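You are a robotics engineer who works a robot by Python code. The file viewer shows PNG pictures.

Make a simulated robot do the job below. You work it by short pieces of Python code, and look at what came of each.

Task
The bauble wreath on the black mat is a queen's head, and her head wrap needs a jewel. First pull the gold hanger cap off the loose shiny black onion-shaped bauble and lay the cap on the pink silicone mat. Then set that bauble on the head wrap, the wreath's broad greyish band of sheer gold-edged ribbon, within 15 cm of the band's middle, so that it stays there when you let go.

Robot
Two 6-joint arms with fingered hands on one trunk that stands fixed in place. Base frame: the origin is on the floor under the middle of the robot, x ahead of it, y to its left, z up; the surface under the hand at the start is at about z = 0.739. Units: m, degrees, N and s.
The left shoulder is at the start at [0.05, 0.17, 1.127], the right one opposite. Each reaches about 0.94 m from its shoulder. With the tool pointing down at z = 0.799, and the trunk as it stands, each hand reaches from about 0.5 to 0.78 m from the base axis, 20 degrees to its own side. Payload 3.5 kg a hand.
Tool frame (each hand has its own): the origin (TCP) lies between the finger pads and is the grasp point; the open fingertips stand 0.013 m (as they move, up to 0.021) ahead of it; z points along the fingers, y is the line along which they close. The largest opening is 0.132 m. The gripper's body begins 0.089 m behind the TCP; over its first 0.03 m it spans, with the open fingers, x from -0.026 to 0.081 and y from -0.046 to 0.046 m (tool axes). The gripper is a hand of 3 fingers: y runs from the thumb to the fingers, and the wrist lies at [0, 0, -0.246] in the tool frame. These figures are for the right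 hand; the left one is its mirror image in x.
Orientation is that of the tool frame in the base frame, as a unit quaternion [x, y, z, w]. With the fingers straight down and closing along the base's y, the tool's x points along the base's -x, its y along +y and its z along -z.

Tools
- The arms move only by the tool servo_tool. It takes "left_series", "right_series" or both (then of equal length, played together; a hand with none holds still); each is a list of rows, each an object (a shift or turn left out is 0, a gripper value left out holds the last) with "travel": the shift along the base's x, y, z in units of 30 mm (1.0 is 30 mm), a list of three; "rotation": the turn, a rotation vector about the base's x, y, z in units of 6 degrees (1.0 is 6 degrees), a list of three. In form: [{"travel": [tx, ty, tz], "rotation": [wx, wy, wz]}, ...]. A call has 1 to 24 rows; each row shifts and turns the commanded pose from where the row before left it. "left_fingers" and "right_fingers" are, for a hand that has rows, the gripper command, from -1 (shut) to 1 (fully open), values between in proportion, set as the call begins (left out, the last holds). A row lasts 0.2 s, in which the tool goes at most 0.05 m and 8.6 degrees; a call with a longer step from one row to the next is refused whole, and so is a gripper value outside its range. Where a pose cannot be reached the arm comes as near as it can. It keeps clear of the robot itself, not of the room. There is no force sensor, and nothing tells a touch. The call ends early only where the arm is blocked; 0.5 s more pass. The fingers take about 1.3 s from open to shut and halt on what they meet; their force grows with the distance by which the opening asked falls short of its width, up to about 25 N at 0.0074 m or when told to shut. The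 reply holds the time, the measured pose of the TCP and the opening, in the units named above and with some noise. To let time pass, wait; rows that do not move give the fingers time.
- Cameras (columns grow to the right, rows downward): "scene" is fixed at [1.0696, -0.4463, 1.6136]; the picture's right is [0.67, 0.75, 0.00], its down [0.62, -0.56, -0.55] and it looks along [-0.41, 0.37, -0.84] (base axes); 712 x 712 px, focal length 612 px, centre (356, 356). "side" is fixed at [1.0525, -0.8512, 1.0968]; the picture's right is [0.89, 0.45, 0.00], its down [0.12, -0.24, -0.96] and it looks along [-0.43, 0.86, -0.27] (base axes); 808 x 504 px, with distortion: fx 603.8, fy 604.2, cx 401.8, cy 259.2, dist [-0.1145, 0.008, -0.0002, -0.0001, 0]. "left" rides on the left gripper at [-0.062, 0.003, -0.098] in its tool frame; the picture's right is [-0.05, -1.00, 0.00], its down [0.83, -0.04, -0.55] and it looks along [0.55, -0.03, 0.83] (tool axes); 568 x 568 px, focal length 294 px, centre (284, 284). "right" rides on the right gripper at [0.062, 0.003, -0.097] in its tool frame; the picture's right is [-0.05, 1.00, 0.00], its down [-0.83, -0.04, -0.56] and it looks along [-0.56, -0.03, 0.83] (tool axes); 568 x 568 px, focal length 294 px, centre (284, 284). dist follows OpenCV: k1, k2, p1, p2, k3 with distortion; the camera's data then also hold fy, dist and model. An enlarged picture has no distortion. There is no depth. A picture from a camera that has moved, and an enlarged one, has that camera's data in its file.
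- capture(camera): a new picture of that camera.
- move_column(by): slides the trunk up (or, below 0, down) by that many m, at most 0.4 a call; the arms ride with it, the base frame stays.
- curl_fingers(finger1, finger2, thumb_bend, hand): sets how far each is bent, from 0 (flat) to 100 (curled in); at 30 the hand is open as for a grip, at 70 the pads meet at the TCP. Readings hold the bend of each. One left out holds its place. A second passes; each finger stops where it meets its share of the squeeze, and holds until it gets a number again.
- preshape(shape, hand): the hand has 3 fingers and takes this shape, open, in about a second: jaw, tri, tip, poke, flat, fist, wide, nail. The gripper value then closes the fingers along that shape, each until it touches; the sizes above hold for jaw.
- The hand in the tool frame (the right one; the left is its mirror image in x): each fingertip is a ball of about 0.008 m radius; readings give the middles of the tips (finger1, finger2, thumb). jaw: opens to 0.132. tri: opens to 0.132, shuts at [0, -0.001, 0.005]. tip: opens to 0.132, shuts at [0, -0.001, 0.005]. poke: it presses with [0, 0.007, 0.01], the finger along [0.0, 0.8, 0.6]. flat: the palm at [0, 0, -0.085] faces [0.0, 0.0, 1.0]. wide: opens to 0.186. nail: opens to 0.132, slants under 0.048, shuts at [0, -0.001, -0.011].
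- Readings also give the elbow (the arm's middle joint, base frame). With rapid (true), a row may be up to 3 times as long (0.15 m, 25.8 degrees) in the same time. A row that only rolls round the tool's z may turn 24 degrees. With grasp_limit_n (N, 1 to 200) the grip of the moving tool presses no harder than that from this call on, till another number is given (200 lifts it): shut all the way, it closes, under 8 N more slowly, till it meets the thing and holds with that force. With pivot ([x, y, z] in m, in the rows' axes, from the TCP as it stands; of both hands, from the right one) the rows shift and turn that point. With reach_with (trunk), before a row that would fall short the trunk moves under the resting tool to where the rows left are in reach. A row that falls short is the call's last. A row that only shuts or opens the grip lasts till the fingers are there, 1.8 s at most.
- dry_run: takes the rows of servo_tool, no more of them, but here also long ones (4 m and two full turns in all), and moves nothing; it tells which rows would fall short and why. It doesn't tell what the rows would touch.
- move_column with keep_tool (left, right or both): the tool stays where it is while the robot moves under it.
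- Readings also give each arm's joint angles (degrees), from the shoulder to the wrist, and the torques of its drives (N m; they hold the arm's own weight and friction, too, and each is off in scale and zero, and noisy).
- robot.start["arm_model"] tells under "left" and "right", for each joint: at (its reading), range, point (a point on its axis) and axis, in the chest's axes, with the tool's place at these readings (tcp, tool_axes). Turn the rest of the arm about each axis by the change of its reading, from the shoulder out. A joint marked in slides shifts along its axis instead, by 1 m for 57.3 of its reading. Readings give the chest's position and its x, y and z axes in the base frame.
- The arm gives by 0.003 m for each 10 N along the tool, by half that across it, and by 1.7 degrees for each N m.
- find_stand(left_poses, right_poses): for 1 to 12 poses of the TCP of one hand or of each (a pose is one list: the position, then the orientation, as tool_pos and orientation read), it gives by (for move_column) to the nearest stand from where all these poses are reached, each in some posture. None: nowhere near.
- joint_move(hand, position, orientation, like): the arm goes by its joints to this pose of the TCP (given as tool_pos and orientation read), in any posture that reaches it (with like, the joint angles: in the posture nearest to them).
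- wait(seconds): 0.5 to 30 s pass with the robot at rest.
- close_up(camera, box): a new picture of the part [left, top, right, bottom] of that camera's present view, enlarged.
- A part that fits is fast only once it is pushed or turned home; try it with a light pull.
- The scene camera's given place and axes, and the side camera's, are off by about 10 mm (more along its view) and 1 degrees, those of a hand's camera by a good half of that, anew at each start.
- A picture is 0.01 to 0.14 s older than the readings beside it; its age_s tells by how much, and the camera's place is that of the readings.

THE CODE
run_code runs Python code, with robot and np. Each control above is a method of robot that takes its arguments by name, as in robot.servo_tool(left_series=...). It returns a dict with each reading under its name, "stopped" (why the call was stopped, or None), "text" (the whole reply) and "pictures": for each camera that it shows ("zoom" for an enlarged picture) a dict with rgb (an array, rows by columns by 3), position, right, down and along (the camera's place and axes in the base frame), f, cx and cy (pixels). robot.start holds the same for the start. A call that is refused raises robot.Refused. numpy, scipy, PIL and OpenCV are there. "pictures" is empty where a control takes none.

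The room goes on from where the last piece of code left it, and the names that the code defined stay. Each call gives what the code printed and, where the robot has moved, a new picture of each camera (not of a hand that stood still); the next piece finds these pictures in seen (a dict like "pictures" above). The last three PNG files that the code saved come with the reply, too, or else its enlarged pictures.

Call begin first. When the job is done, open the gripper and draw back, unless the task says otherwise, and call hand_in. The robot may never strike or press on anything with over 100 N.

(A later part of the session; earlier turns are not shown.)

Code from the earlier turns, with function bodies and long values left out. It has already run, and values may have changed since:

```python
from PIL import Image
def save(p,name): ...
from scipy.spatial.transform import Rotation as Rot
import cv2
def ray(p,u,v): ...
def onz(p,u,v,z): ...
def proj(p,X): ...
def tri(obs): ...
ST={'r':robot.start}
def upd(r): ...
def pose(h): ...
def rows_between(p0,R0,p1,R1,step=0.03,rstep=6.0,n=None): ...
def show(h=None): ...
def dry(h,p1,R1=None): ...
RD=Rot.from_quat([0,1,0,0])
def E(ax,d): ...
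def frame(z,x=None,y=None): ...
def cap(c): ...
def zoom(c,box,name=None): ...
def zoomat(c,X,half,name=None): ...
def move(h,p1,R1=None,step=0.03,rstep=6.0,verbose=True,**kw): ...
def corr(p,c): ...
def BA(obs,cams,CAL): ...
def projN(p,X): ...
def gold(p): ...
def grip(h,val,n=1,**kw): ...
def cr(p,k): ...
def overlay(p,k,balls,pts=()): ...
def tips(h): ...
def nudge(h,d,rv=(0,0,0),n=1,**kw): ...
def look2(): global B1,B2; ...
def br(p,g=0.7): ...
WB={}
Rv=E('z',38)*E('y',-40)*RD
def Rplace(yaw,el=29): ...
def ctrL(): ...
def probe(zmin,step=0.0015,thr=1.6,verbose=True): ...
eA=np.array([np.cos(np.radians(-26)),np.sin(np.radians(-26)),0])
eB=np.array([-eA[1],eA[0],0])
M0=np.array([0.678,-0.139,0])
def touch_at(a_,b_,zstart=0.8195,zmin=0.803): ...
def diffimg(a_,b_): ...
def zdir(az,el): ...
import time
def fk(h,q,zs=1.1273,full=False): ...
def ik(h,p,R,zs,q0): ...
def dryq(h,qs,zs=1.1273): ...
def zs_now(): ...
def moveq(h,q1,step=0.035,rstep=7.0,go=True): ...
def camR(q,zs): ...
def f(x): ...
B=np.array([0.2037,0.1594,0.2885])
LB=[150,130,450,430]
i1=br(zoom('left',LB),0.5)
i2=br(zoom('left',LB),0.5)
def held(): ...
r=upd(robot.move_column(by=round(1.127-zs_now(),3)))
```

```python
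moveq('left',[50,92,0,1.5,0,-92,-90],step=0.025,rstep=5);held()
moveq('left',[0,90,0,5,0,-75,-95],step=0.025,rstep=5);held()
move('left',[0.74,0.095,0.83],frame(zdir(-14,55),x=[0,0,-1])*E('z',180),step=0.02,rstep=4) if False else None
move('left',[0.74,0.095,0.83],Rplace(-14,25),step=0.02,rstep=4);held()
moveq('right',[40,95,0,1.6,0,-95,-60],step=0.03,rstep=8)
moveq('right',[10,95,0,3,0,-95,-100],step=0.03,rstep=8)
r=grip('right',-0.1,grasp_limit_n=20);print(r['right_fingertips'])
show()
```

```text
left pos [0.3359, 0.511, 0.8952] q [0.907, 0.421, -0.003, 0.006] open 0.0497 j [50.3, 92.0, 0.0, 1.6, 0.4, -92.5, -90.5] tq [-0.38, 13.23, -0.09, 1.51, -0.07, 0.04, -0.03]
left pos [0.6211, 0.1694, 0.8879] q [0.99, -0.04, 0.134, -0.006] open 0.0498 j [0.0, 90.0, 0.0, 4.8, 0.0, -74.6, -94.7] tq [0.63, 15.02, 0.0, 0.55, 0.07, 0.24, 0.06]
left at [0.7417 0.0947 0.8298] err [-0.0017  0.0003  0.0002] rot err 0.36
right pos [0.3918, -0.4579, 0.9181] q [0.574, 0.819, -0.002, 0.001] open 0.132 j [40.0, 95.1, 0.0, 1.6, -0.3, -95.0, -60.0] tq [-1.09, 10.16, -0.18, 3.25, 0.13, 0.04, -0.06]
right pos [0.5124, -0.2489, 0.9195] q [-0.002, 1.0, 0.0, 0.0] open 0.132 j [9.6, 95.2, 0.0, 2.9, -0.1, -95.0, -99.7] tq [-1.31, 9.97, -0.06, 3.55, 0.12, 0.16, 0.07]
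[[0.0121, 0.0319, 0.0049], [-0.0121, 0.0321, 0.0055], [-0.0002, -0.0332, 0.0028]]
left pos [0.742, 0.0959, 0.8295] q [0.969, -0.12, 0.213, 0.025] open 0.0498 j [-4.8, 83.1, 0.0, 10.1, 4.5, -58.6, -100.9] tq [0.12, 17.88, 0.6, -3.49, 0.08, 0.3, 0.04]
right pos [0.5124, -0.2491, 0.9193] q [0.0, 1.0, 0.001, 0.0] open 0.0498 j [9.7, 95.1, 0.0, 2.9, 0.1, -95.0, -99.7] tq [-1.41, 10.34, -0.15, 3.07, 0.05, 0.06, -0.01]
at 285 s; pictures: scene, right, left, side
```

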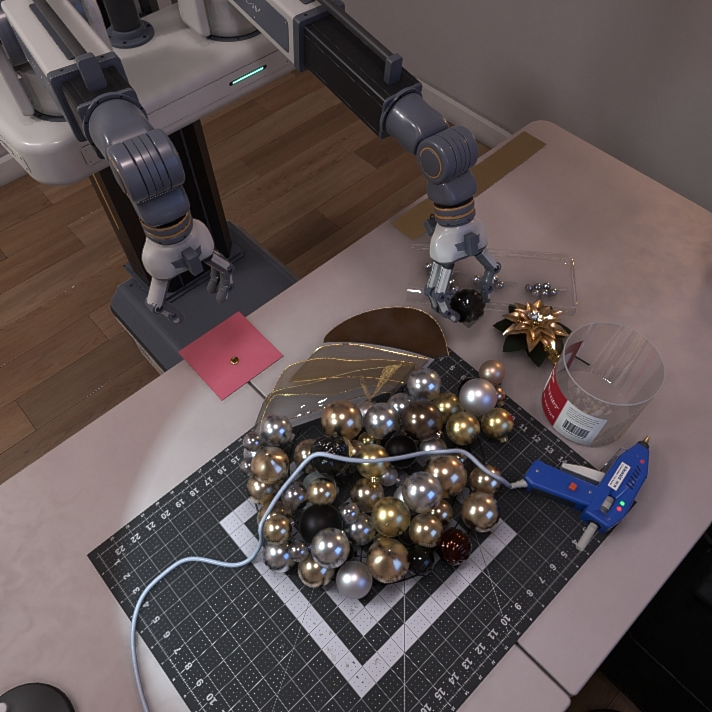

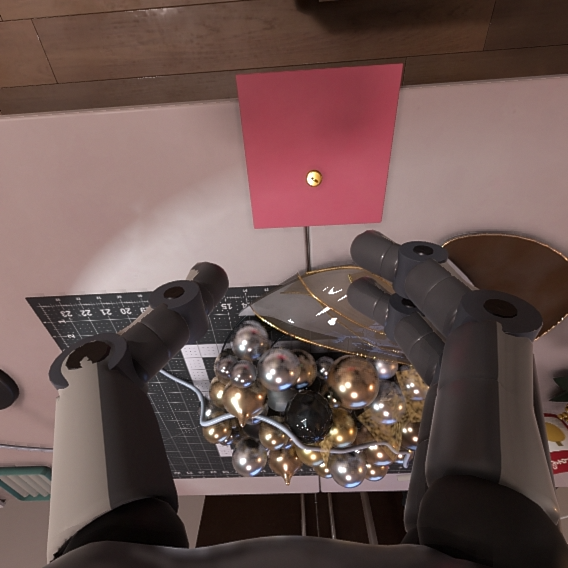

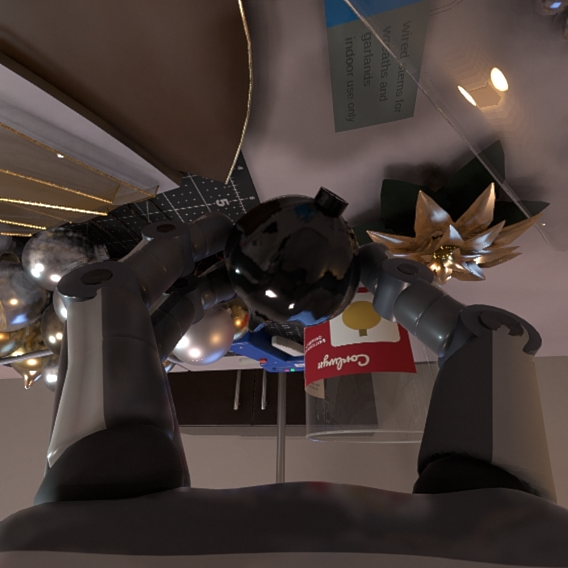

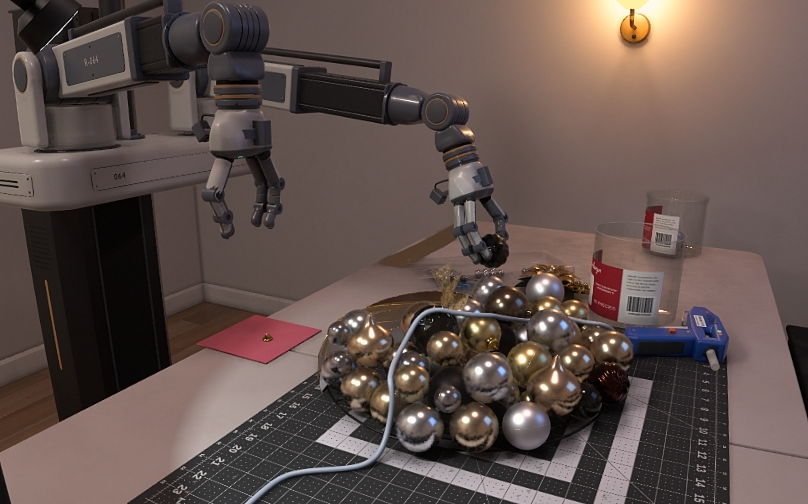

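```python
grip('right',1.0)
RT=frame([0,0,-1],y=-eA)
TH=np.array([0,-0.0745,0.004])
def thumb():
    p,R=pose('right');return p+R.apply(TH)
def ab(X): return round(float((X-M0)@eA),4),round(float((X-M0)@eB),4)
TM=[]
def feel(a_,b_,z0=0.797,zmin=0.765,step=0.0015,verbose=False):
    # z0,zmin: surface heights
    c=thumb();zt=max(z0+0.009+0.004,c[2]+0.003)
    t=M0+eA*a_+eB*b_
    p,R=pose('right')
    rows=rows_between(c,R,np.array([c[0],c[1],zt]),RT,step=0.02)
    rows+=rows_between(np.array([c[0],c[1],zt]),RT,np.array([t[0],t[1],zt]),RT,step=0.02)
    upd(robot.servo_tool(right_series=rows))
    c=thumb();r=nudge('right',[t[0]-c[0],t[1]-c[1],z0+0.009-c[2]],n=2)
    base=np.array(r['right_joint torques']);hist=[base];zc=thumb()[2]
    while zc>zmin+0.009:
        r=nudge('right',[0,0,-step]);zc-=step;tq=np.array(r['right_joint torques']);base=np.median(hist[-5:],0);dq=tq-base
        if verbose: print(thumb(),dq)
        if dq[1]<-1.5 or abs(dq[5])>0.2 or abs(dq[4])>0.3 or thumb()[2]-zc>0.003:
            c=thumb();TM.append((*ab(c),c[2]-0.009));print('a,b',ab(c),'surf z %.4f'%(c[2]-0.009),'dq',dq,'lag %.4f'%(c[2]-zc));held();return c[2]-0.009
        hist.append(tq)
    print('a,b',a_,b_,'none down to',thumb()[2]-0.009)
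move('right',M0+[0,0,0.86]-RT.apply(TH),RT,step=0.025,rstep=7)
move('right',M0+[0,0,0.82]-RT.apply(TH),RT,step=0.015)
feel(0,0,verbose=True)
for a_ in [0.01,0.02,0.03,-0.01,-0.02,-0.035]: feel(a_,0)
nudge('right',[0,0,0.015],n=2);
```

```text
right at [ 0.6109 -0.1082  0.8651] err [ 0.0001  0.0019 -0.0011] rot err 0.45
right at [ 0.6121 -0.1068  0.8233] err [-0.0011  0.0005  0.0007] rot err 0.58
[ 0.6786 -0.1374  0.8038] [-0.21 -0.67 -0.09 -0.1   0.    0.23  0.08]
a,b (-0.0001, 0.0017) surf z 0.7948 dq [-0.21 -0.67 -0.09 -0.1   0.    0.23  0.08] lag 0.0003
a,b (0.0097, -0.0013) surf z 0.7903 dq [ 0.47 -0.69 -0.24 -0.43 -0.11 -0.21  0.02] lag 0.0003
a,b (0.0209, -0.0001) surf z 0.7877 dq [-0.55 -1.88 -0.25  0.96  0.05  0.01  0.03] lag 0.0017
a,b (0.0308, 0.0) surf z 0.7866 dq [-0.11 -0.74 -0.12 -0.48  0.08 -0.31  0.04] lag 0.0005
a,b (-0.0094, -0.0001) surf z 0.7845 dq [ 0.04 -2.25  0.28  0.97 -0.2  -0.12  0.08] lag 0.0029
a,b (-0.0184, 0.0013) surf z 0.7837 dq [ 0.67 -2.62  0.18  1.47 -0.29 -0.11  0.02] lag 0.0010
a,b (-0.0351, -0.0002) surf z 0.7837 dq [-0.11 -1.21 -0.12  0.62 -0.16 -0.22  0.08] lag 0.0035
at 330 s; pictures: scene, right, side
```

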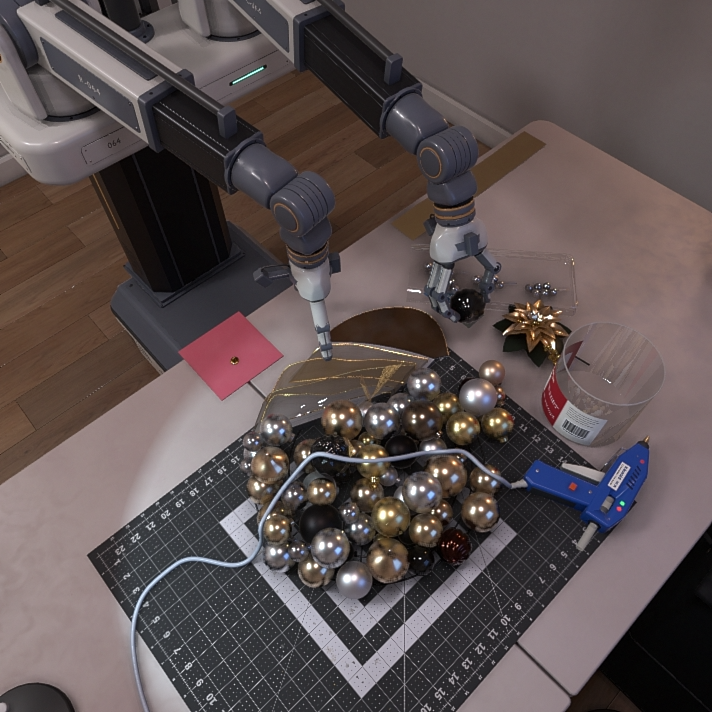

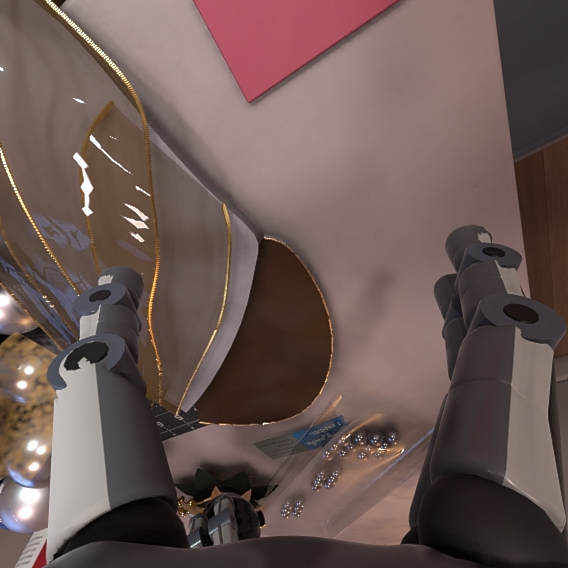

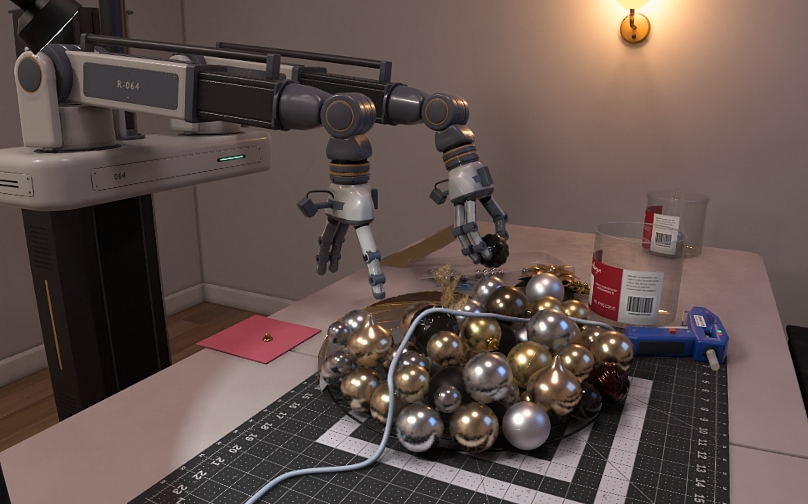

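```python
TM=[]
def feel(a_,b_,z0=0.7955,zmin=0.768,step=0.0013):
    c=thumb();zt=max(z0+0.009+0.004,c[2]+0.003)
    t=M0+eA*a_+eB*b_
    p,R=pose('right')
    rows=rows_between(c,R,np.array([c[0],c[1],zt]),RT,step=0.02)
    rows+=rows_between(np.array([c[0],c[1],zt]),RT,np.array([t[0],t[1],zt]),RT,step=0.02)
    upd(robot.servo_tool(right_series=rows))
    c=thumb();r=nudge('right',[t[0]-c[0],t[1]-c[1],z0+0.009-c[2]],n=2)
    hist=[np.array(r['right_joint torques'])];zc=thumb()[2];soft=0
    while zc>zmin+0.009:
        r=nudge('right',[0,0,-step]);zc-=step;tq=np.array(r['right_joint torques']);base=np.median(hist[-6:],0);dq=tq-base
        lag=thumb()[2]-zc
        if dq[1]<-1.9 or abs(dq[5])>0.45 or abs(dq[4])>0.45 or lag>0.0035:
            c=thumb();TM.append((*ab(c),c[2]-0.009));held();return '%.1f(%.1f,%.2f)'%((c[2]-0.009)*1000,dq[1],dq[5])
        if dq[1]>-0.9: hist.append(tq)
    return 'none'
t0=time.time()
AS=[-0.045,-0.035,-0.025,-0.015,-0.005,0.005,0.015,0.025,0.035]
for b_,order in [(0,AS),(-0.025,AS[::-1])]:
    res={a_:feel(a_,b_) for a_ in order}
    print(b_,[res[a_] for a_ in AS])
nudge('right',[0,0,0.015],n=2);print(time.time()-t0)
```

```text
0 ['779.7(-2.3,-0.03)', '782.2(-2.0,0.02)', '783.4(-2.7,-0.23)', '784.8(-1.2,0.28)', '788.5(-2.0,-0.04)', '790.2(-3.1,-0.17)', '788.5(-2.6,-0.10)', '787.4(-2.2,-0.33)', '784.1(-2.9,-0.18)']
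-0.025 ['780.5(-2.0,0.05)', '784.1(-2.5,0.29)', '786.1(-2.8,0.28)', '786.3(-2.9,-0.49)', '788.3(-2.3,0.19)', '789.5(-2.7,-0.11)', '788.8(-2.2,-0.03)', '788.3(-2.2,-0.12)', '786.6(-2.3,-0.41)']
270.7025806903839
at 447 s; pictures: scene, right, side
```

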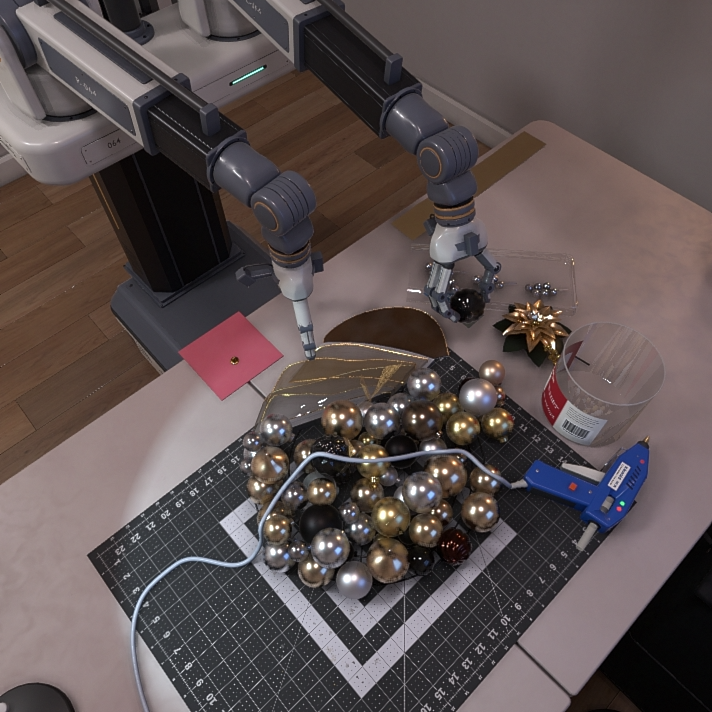

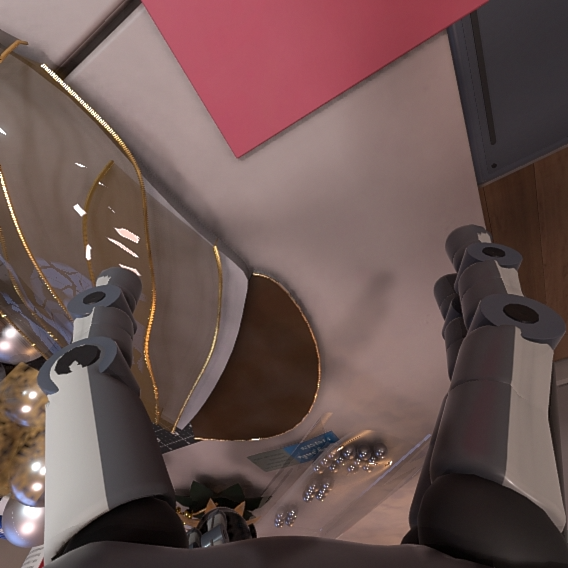

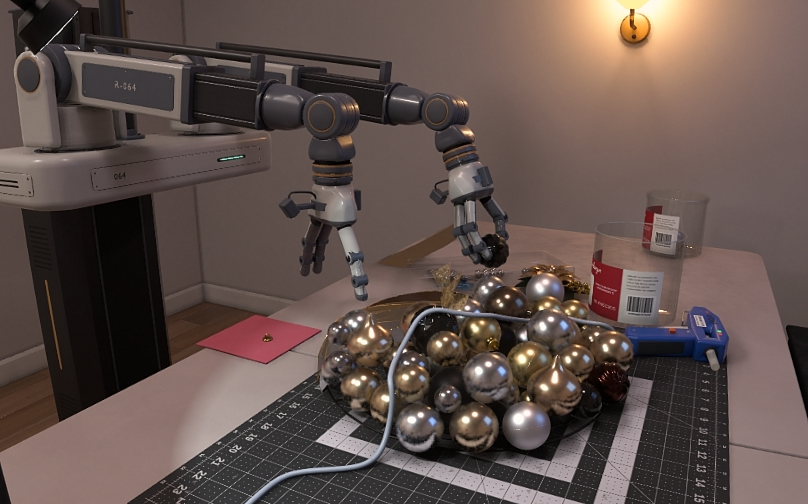

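```python
AS2=[-0.005,0.005,0.015,0.025,0.035]
for b_,order in [(-0.05,AS2),(-0.0375,AS2[::-1]),(-0.0125,AS2)]:
    res={a_:feel(a_,b_,z0=0.7945) for a_ in order}
    print(b_,[res[a_] for a_ in AS2])
nudge('right',[0,0,0.03],n=2)
T=np.array(TM);sel=T[:,0]>0.0
A_=np.c_[np.ones(sel.sum()),T[sel,0],T[sel,1],T[sel,0]**2,T[sel,0]*T[sel,1],T[sel,1]**2]
co=np.linalg.lstsq(A_,T[sel,2],rcond=None)[0];print(co,np.std(A_@co-T[sel,2]))
def surf(a_,b_): return co@[1,a_,b_,a_*a_,a_*b_,b_*b_]
for b_ in [-0.04,-0.03,-0.02,-0.01]:
    print(b_,[(round(surf(a_,b_),4),round(np.degrees(co[1]+2*co[3]*a_+co[4]*b_),1),round(np.degrees(co[2]+co[4]*a_+2*co[5]*b_),1)) for a_ in (0.01,0.02,0.03)])
print({k:ab(v[0]) for k,v in WB.items()})
```

```text
-0.05 ['787.6(-2.2,0.23)', '789.5(-3.0,0.15)', '789.5(-3.7,-0.19)', '790.5(-1.7,-0.23)', '788.4(-2.1,-0.19)']
-0.0375 ['789.2(-3.3,0.06)', '789.5(-2.9,-0.05)', '790.0(-2.6,-0.06)', '788.8(-3.1,-0.30)', '786.5(-2.0,-0.24)']
-0.0125 ['787.3(-2.0,0.04)', '790.4(-2.2,-0.10)', '790.1(-2.5,-0.14)', '788.8(-2.9,-0.10)', '786.5(-1.9,-0.20)']
[ 0.7901  0.0272  0.0266 -4.9286 -2.5276 -0.0337] 0.0005732744225779543
-0.04 [(np.float64(0.7898), np.float64(1.7), np.float64(0.2)), (np.float64(0.7896), np.float64(-3.9), np.float64(-1.2)), (np.float64(0.7884), np.float64(-9.6), np.float64(-2.7))]
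-0.03 [(np.float64(0.7898), np.float64(0.3), np.float64(0.2)), (np.float64(0.7894), np.float64(-5.4), np.float64(-1.3)), (np.float64(0.7879), np.float64(-11.0), np.float64(-2.7))]
-0.02 [(np.float64(0.7898), np.float64(-1.2), np.float64(0.2)), (np.float64(0.7891), np.float64(-6.8), np.float64(-1.3)), (np.float64(0.7874), np.float64(-12.5), np.float64(-2.7))]
-0.01 [(np.float64(0.7899), np.float64(-2.6), np.float64(0.1)), (np.float64(0.7889), np.float64(-8.3), np.float64(-1.3)), (np.float64(0.787), np.float64(-13.9), np.float64(-2.8))]
{'G': (0.0801, -0.0085), 'S1': (0.0753, -0.1072), 'S2': (0.0632, 0.0348), 'B1': (0.1122, -0.0681), 'S3': (0.0626, 0.128)}
at 525 s; pictures: scene, right, side
```

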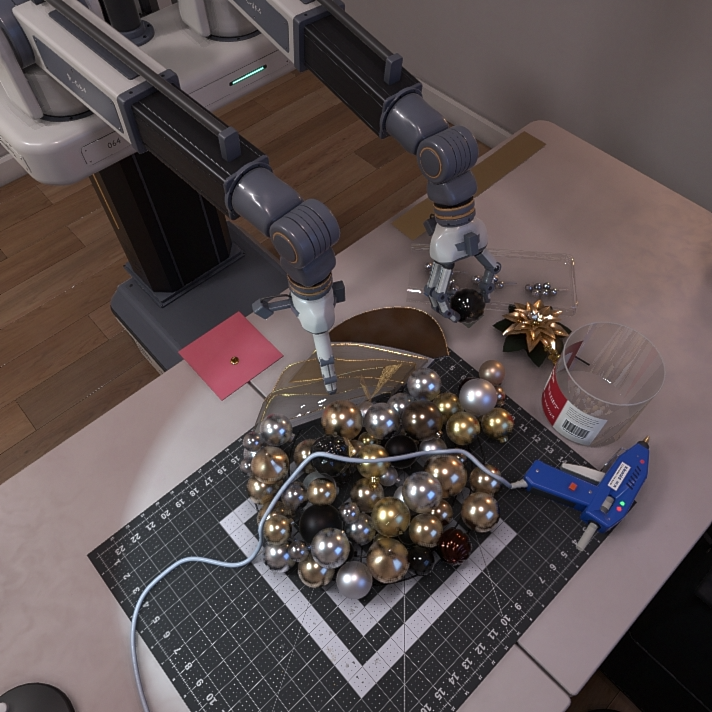

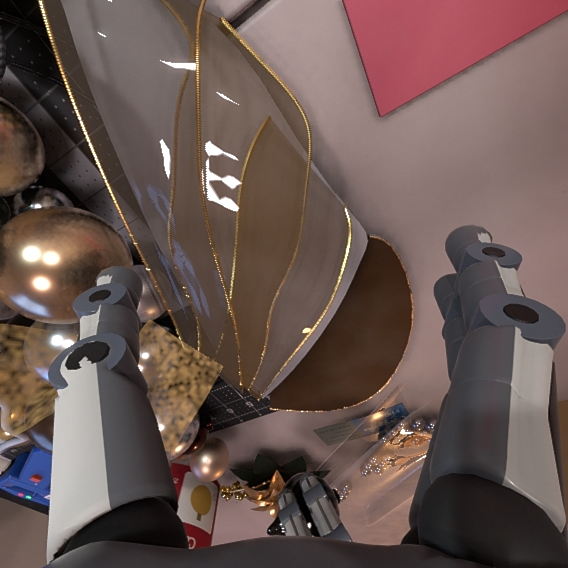

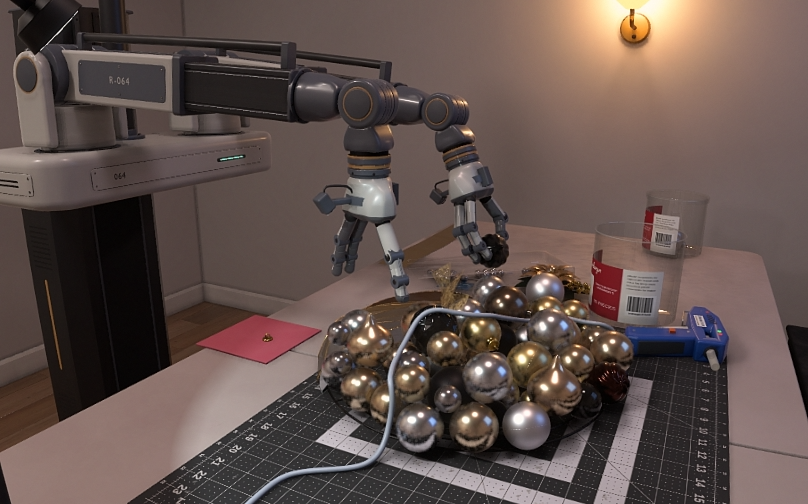

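```python
p,R=pose('right');move('right',[0.56,-0.22,0.88],E('z',45)*RD,step=0.02)
move('right',[0.575,-0.275,0.805],Rv,step=0.015)
RB_act=Rot.from_quat([0.84,-0.267,-0.468,-0.061])
zt=RB_act.apply([0,0,1]);az0=np.degrees(np.arctan2(zt[1],zt[0]))
RF=E('z',-43-az0)*RB_act
print(RF.as_matrix(),'tip dir',(E('z',-43-az0)).apply([0.2625,-0.7547,-0.6013]))
cL=np.array([0.0005,0.0008,0.0037])
TGT=M0+eA*0.019+eB*-0.027
print(TGT,ik('left',TGT+[0,0,0.817]-RF.apply(cL),RF,zs_now(),ST['r']['left_joint angles']))
move('left',[0.70,0.05,0.88],Rplace(-25,35),step=0.02,rstep=4);held()
move('left',np.array([0.675,-0.10,0.875]),RF,step=0.02,rstep=4);held()
move('left',TGT+[0,0,0.832]-RF.apply(cL),RF,step=0.012,rstep=4);held()
show();print(ctrL(),ab(ctrL()))
def views(name='a.png'):
    a1=br(zoomat('right',ctrL(),80))[::-1,::-1];a2=br(zoom('left',LB),0.6);a3=cv2.resize(br(zoomat('scene',ctrL(),59)),(568,568))
    Image.fromarray(np.hstack([a1,a2,a3])).save(name)
views()
```

```text
right at [ 0.5613 -0.2204  0.8794] err [-0.0013  0.0004  0.0006] rot err 0.34
right at [ 0.5759 -0.2756  0.8055] err [-0.0009  0.0006 -0.0005] rot err 0.23
[[-0.2782  0.743   0.6087]
 [ 0.5017  0.6528 -0.5676]
 [-0.8191  0.1475 -0.5543]] tip dir [-0.0173  0.7989 -0.6013]
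[ 0.6832 -0.1716  0.    ] (array([-22.7,  71.9,   0. ,   7.3,  45.5, -24. ,  25.3]), 0.0)
left at [0.6988 0.0469 0.8806] err [ 0.0012  0.0031 -0.0006] rot err 0.28
left at [ 0.6756 -0.1003  0.8763] err [-0.0006  0.0003 -0.0013] rot err 0.18
left at [ 0.6786 -0.1705  0.8341] err [0.0019 0.0002 0.0002] rot err 0.33
left pos [0.6786, -0.1705, 0.8341] q [0.397, 0.788, -0.133, 0.451] open 0.0498 j [-22.6, 73.5, 0.0, 7.0, 43.1, -25.3, 27.8] tq [-1.06, 15.55, 0.22, -9.36, 0.29, 0.47, 0.09]
right pos [0.5754, -0.2752, 0.8054] q [-0.306, 0.888, 0.112, 0.323] open 0.1321 j [27.0, 73.8, 0.0, 2.6, 41.5, -61.7, -171.5] tq [-1.6, 10.46, -0.11, -6.05, 0.62, 0.16, -0.04]
[ 0.6813 -0.1718  0.8317] (0.0174, -0.0281)
at 541 s; pictures: scene, right, left, side, a.png
```

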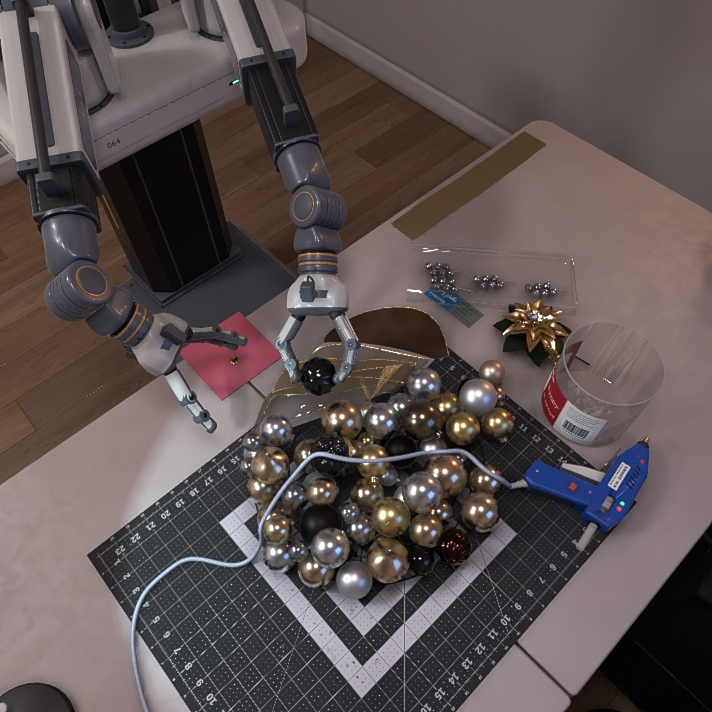

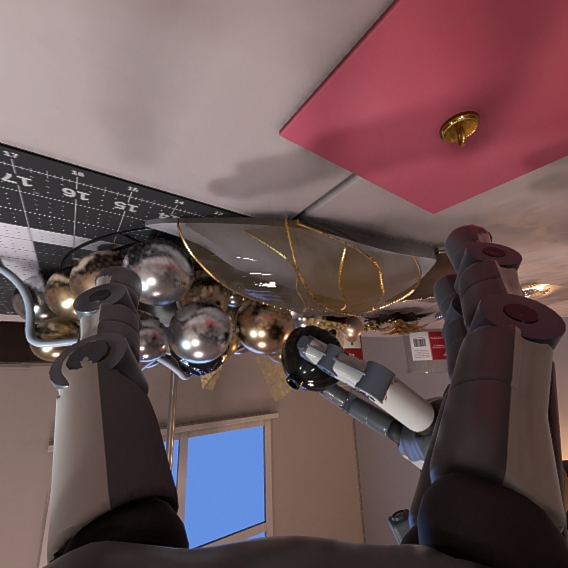

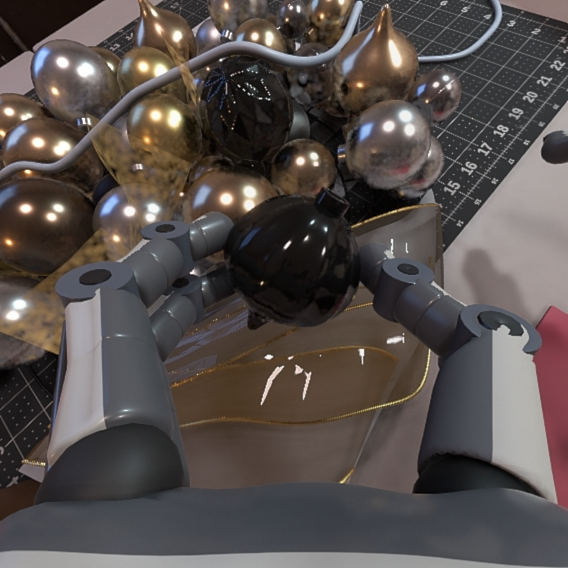

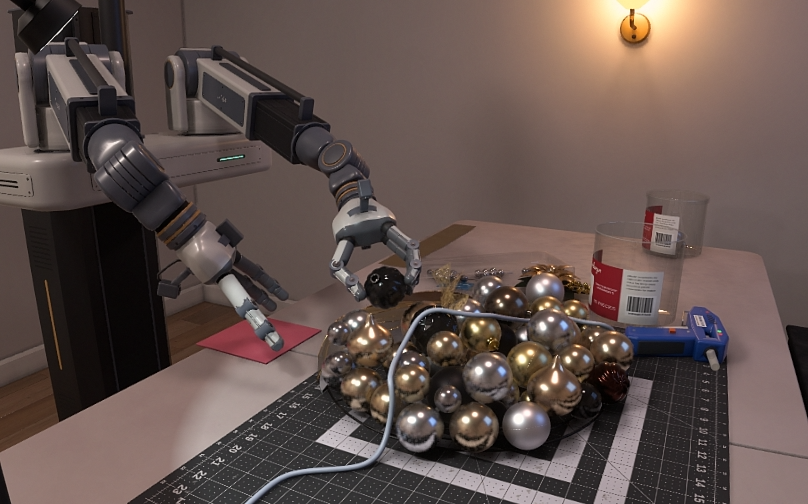

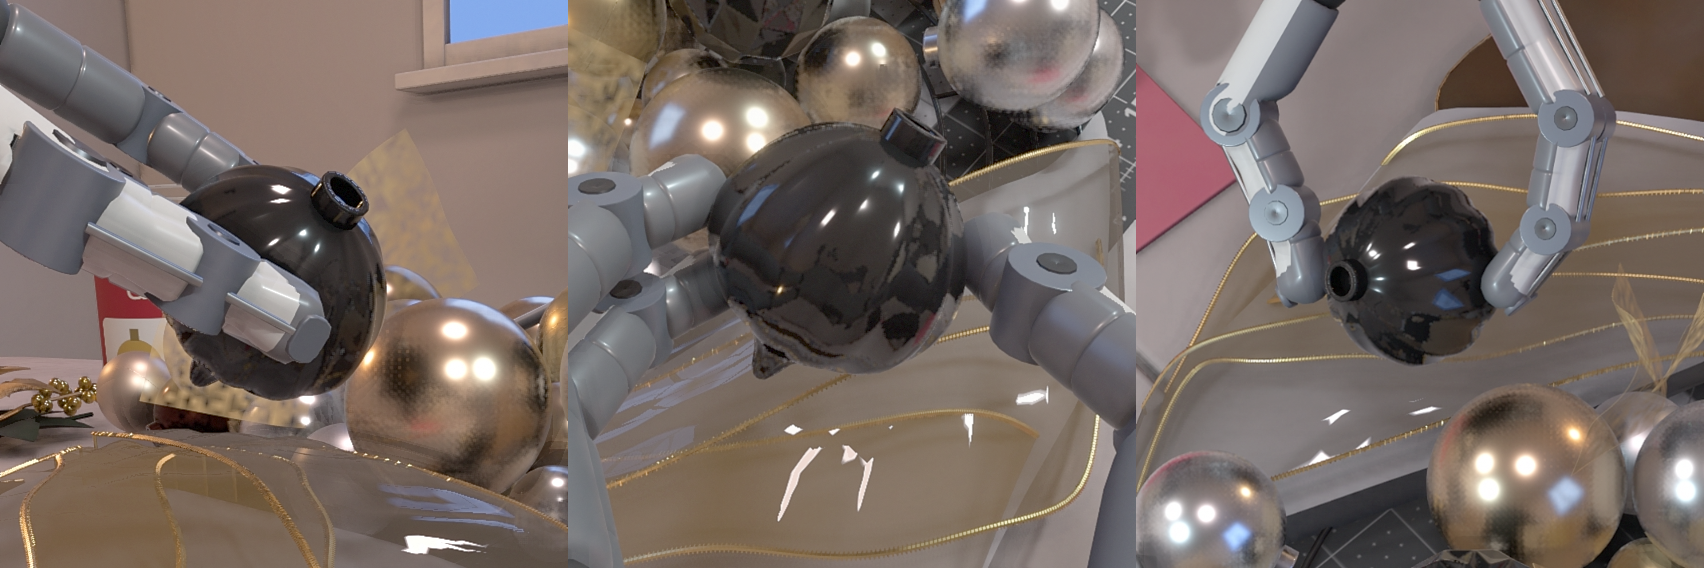

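```python
c=ctrL();nudge('left',[TGT[0]-c[0],TGT[1]-c[1],0.8245-c[2]],n=3)
hist=[];zc=ctrL()[2]
while zc>0.8135:
    r=nudge('left',[0,0,-0.0007]);zc-=0.0007;tq=np.array(r['left_joint torques']);held()
    dq=tq-np.median(hist[-6:],0) if hist else tq*0
    print(ctrL(),'cmd %.4f'%zc,dq,r['left_opening'])
    if len(hist)>=3 and (dq[1]<-1.3 or abs(dq[5])>0.2 or abs(dq[4])>0.2): print('touch');break
    hist.append(tq)
print(ab(ctrL()));views()
```

```text
[ 0.6844 -0.1706  0.8239] cmd 0.8236 [-0.  0. -0. -0.  0.  0.  0.] 0.0498
[ 0.6843 -0.1706  0.8237] cmd 0.8229 [ 0.99  0.    0.4   0.5   0.17 -0.03 -0.05] 0.0498
[ 0.6841 -0.1706  0.8232] cmd 0.8222 [-0.645 -0.15   0.56   0.12  -0.165 -0.005  0.005] 0.0498
[ 0.6847 -0.1729  0.8229] cmd 0.8215 [ 0.48 -0.01  0.   -0.82  0.09 -0.03 -0.06] 0.0498
[ 0.684  -0.1719  0.8216] cmd 0.8208 [-0.03   0.045 -0.35  -0.155  0.145 -0.005 -0.035] 0.0498
[ 0.6847 -0.172   0.8213] cmd 0.8201 [-0.33 -0.17 -0.01 -0.83 -0.01 -0.05  0.04] 0.0498
[ 0.6844 -0.1719  0.8214] cmd 0.8194 [-0.315 -0.275  0.105  0.065  0.085  0.    -0.095] 0.0498
[ 0.6853 -0.1718  0.8189] cmd 0.8187 [-0.315 -0.14  -0.03   0.135  0.01   0.05   0.01 ] 0.0498
[ 0.6852 -0.1719  0.8188] cmd 0.8180 [ 0.755  0.02  -0.035 -0.185  0.065 -0.07  -0.05 ] 0.0498
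[ 0.684  -0.1715  0.8181] cmd 0.8173 [ 0.505 -0.315  0.2   -0.15   0.005 -0.02   0.015] 0.0498
[ 0.684  -0.1713  0.8177] cmd 0.8166 [ 0.385  0.395 -0.14   0.21  -0.055  0.015 -0.015] 0.0498
[ 0.684  -0.1719  0.8189] cmd 0.8159 [-0.065  0.255  0.14  -0.105 -0.24  -0.095  0.01 ] 0.0498
touch
(0.0198, -0.027)
at 548 s; pictures: scene, left, side, a.png
```

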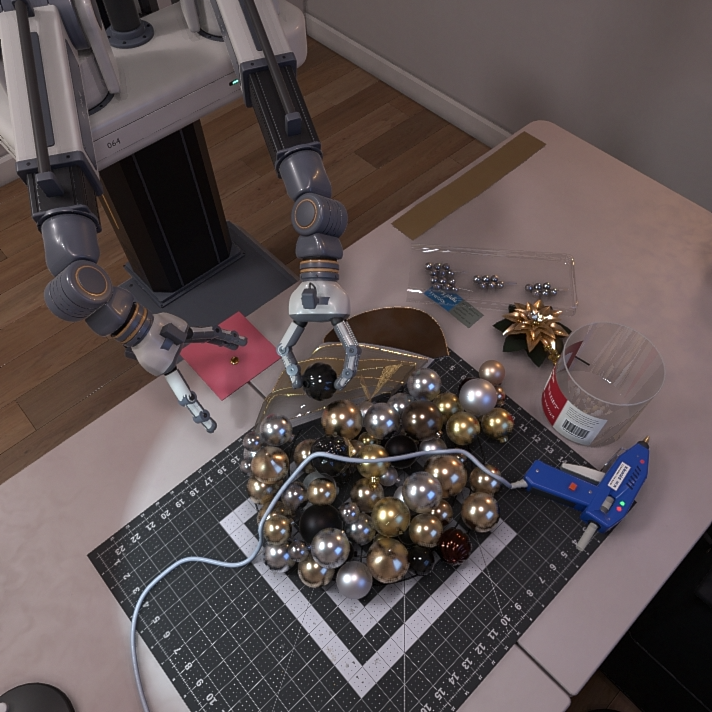

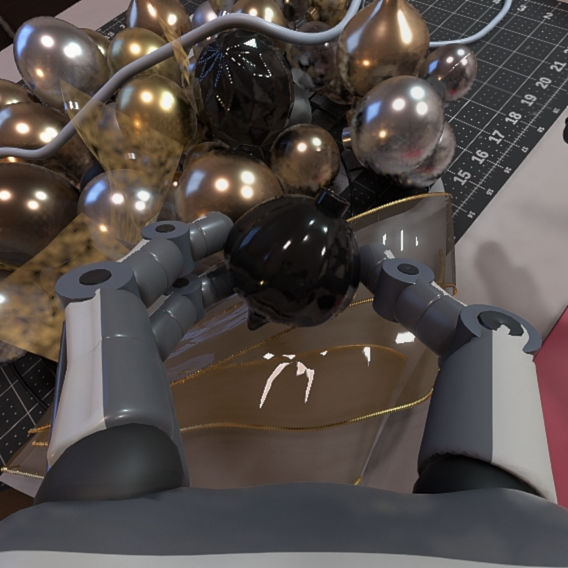

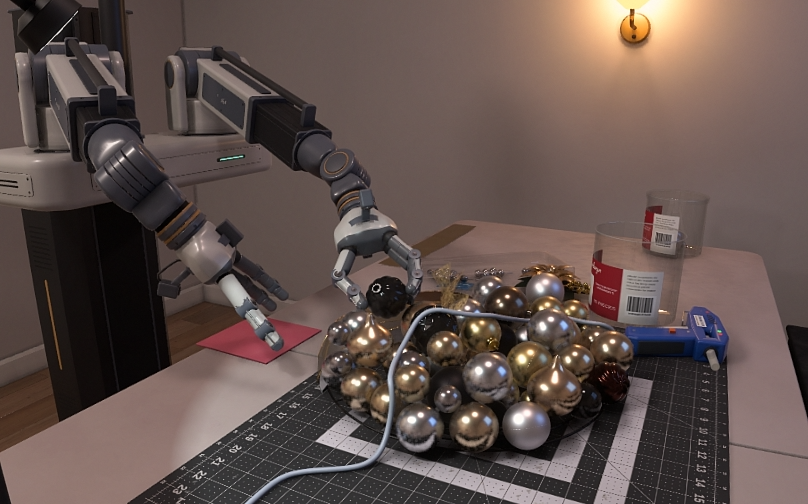

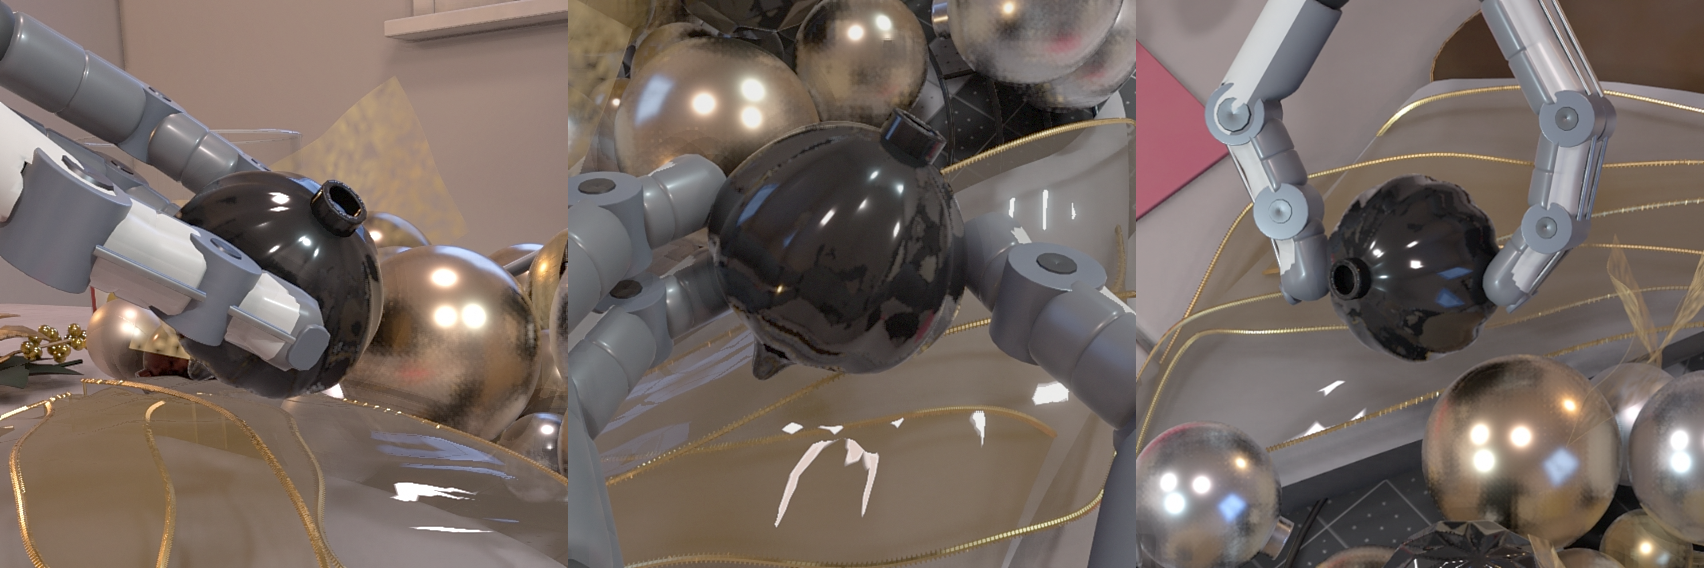

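```python
base=np.median(hist[-8:],0)
for i in range(4):
    r=nudge('left',[0,0,-0.0007]);zc-=0.0007;tq=np.array(r['left_joint torques']);held();dq=tq-base
    print(ctrL(),'cmd %.4f'%zc,dq,r['left_opening'])
    if dq[1]<-0.9 or dq[5]<-0.2 or dq[4]<-0.35: print('touch');break
print(ab(ctrL()));views()
```

```text
[ 0.6839 -0.1717  0.8186] cmd 0.8152 [ 0.37  -2.685 -0.24   0.44  -0.35  -0.21  -0.045] 0.0498
touch
(0.0197, -0.0268)
at 548 s; pictures: scene, side, a.png
```

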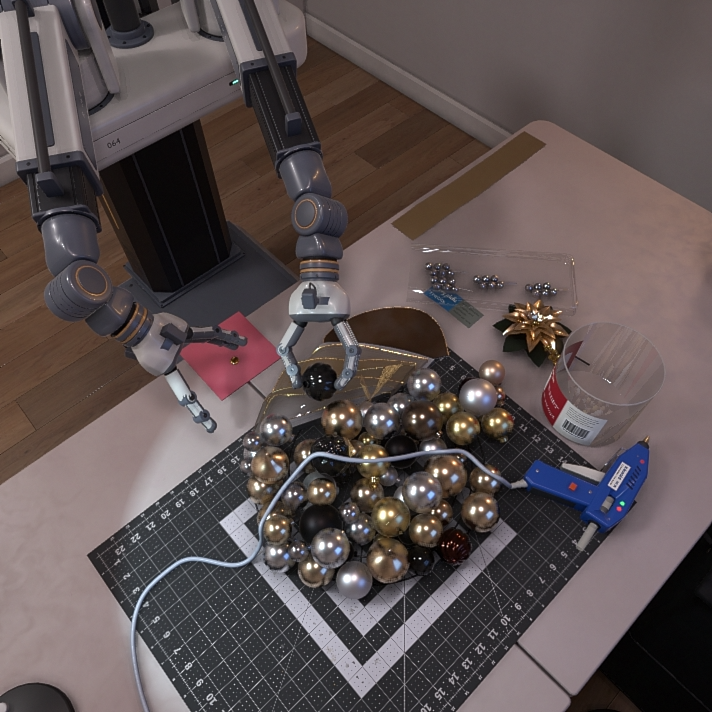

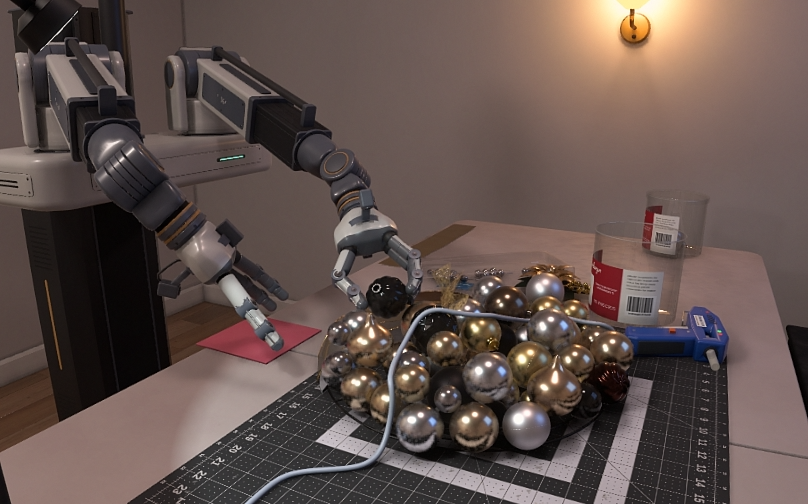

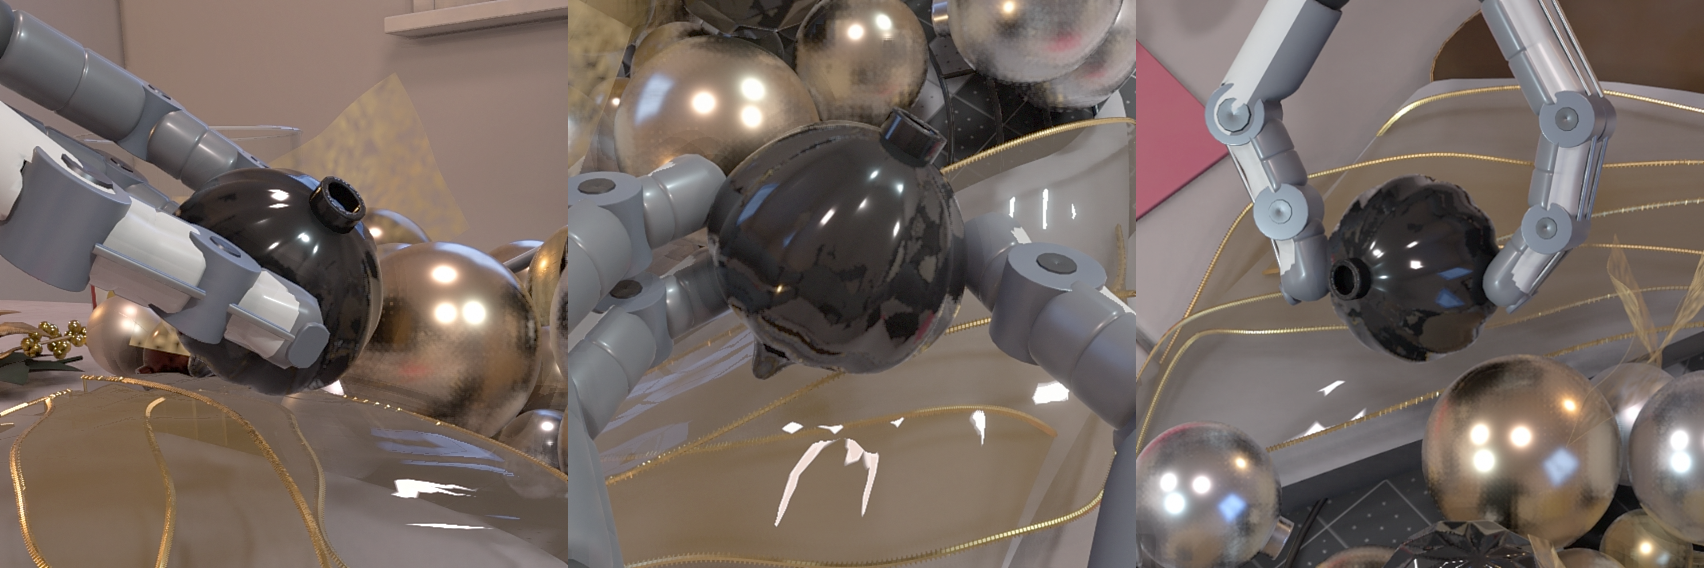

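```python
r=nudge('left',[0,0,0.0009]);print(ctrL(),np.array(r['left_joint torques'])-base)
r=grip('left',-1,n=4,grasp_limit_n=2);print(r['left_opening'],np.array(r['left_joint torques'])-base)
CP=ctrL().copy()
def trio():
    return np.hstack([br(zoomat('right',CP,80))[::-1,::-1],br(zoom('left',LB),0.6),cv2.resize(br(zoomat('scene',CP,59)),(568,568))])
i1=trio()
r=grip('left',-0.1,n=6);print(r['time_s'],r['left_opening'],r['left_fingertips'])
i2=trio()
Image.fromarray(np.vstack([i1,i2])).save('a.png')
```

```text
[ 0.6841 -0.1718  0.8178] [-1.13  -1.345 -0.17   0.4   -0.39  -0.22   0.065]
0.0511 [-0.22  -0.155 -0.01   0.63  -0.2   -0.06  -0.005]
551.6 0.0588 [[-0.0117, 0.038, 0.006], [0.0122, 0.0371, 0.0051], [-0.0001, -0.0383, 0.0043]]
at 552 s; pictures: scene, left, side, a.png
```

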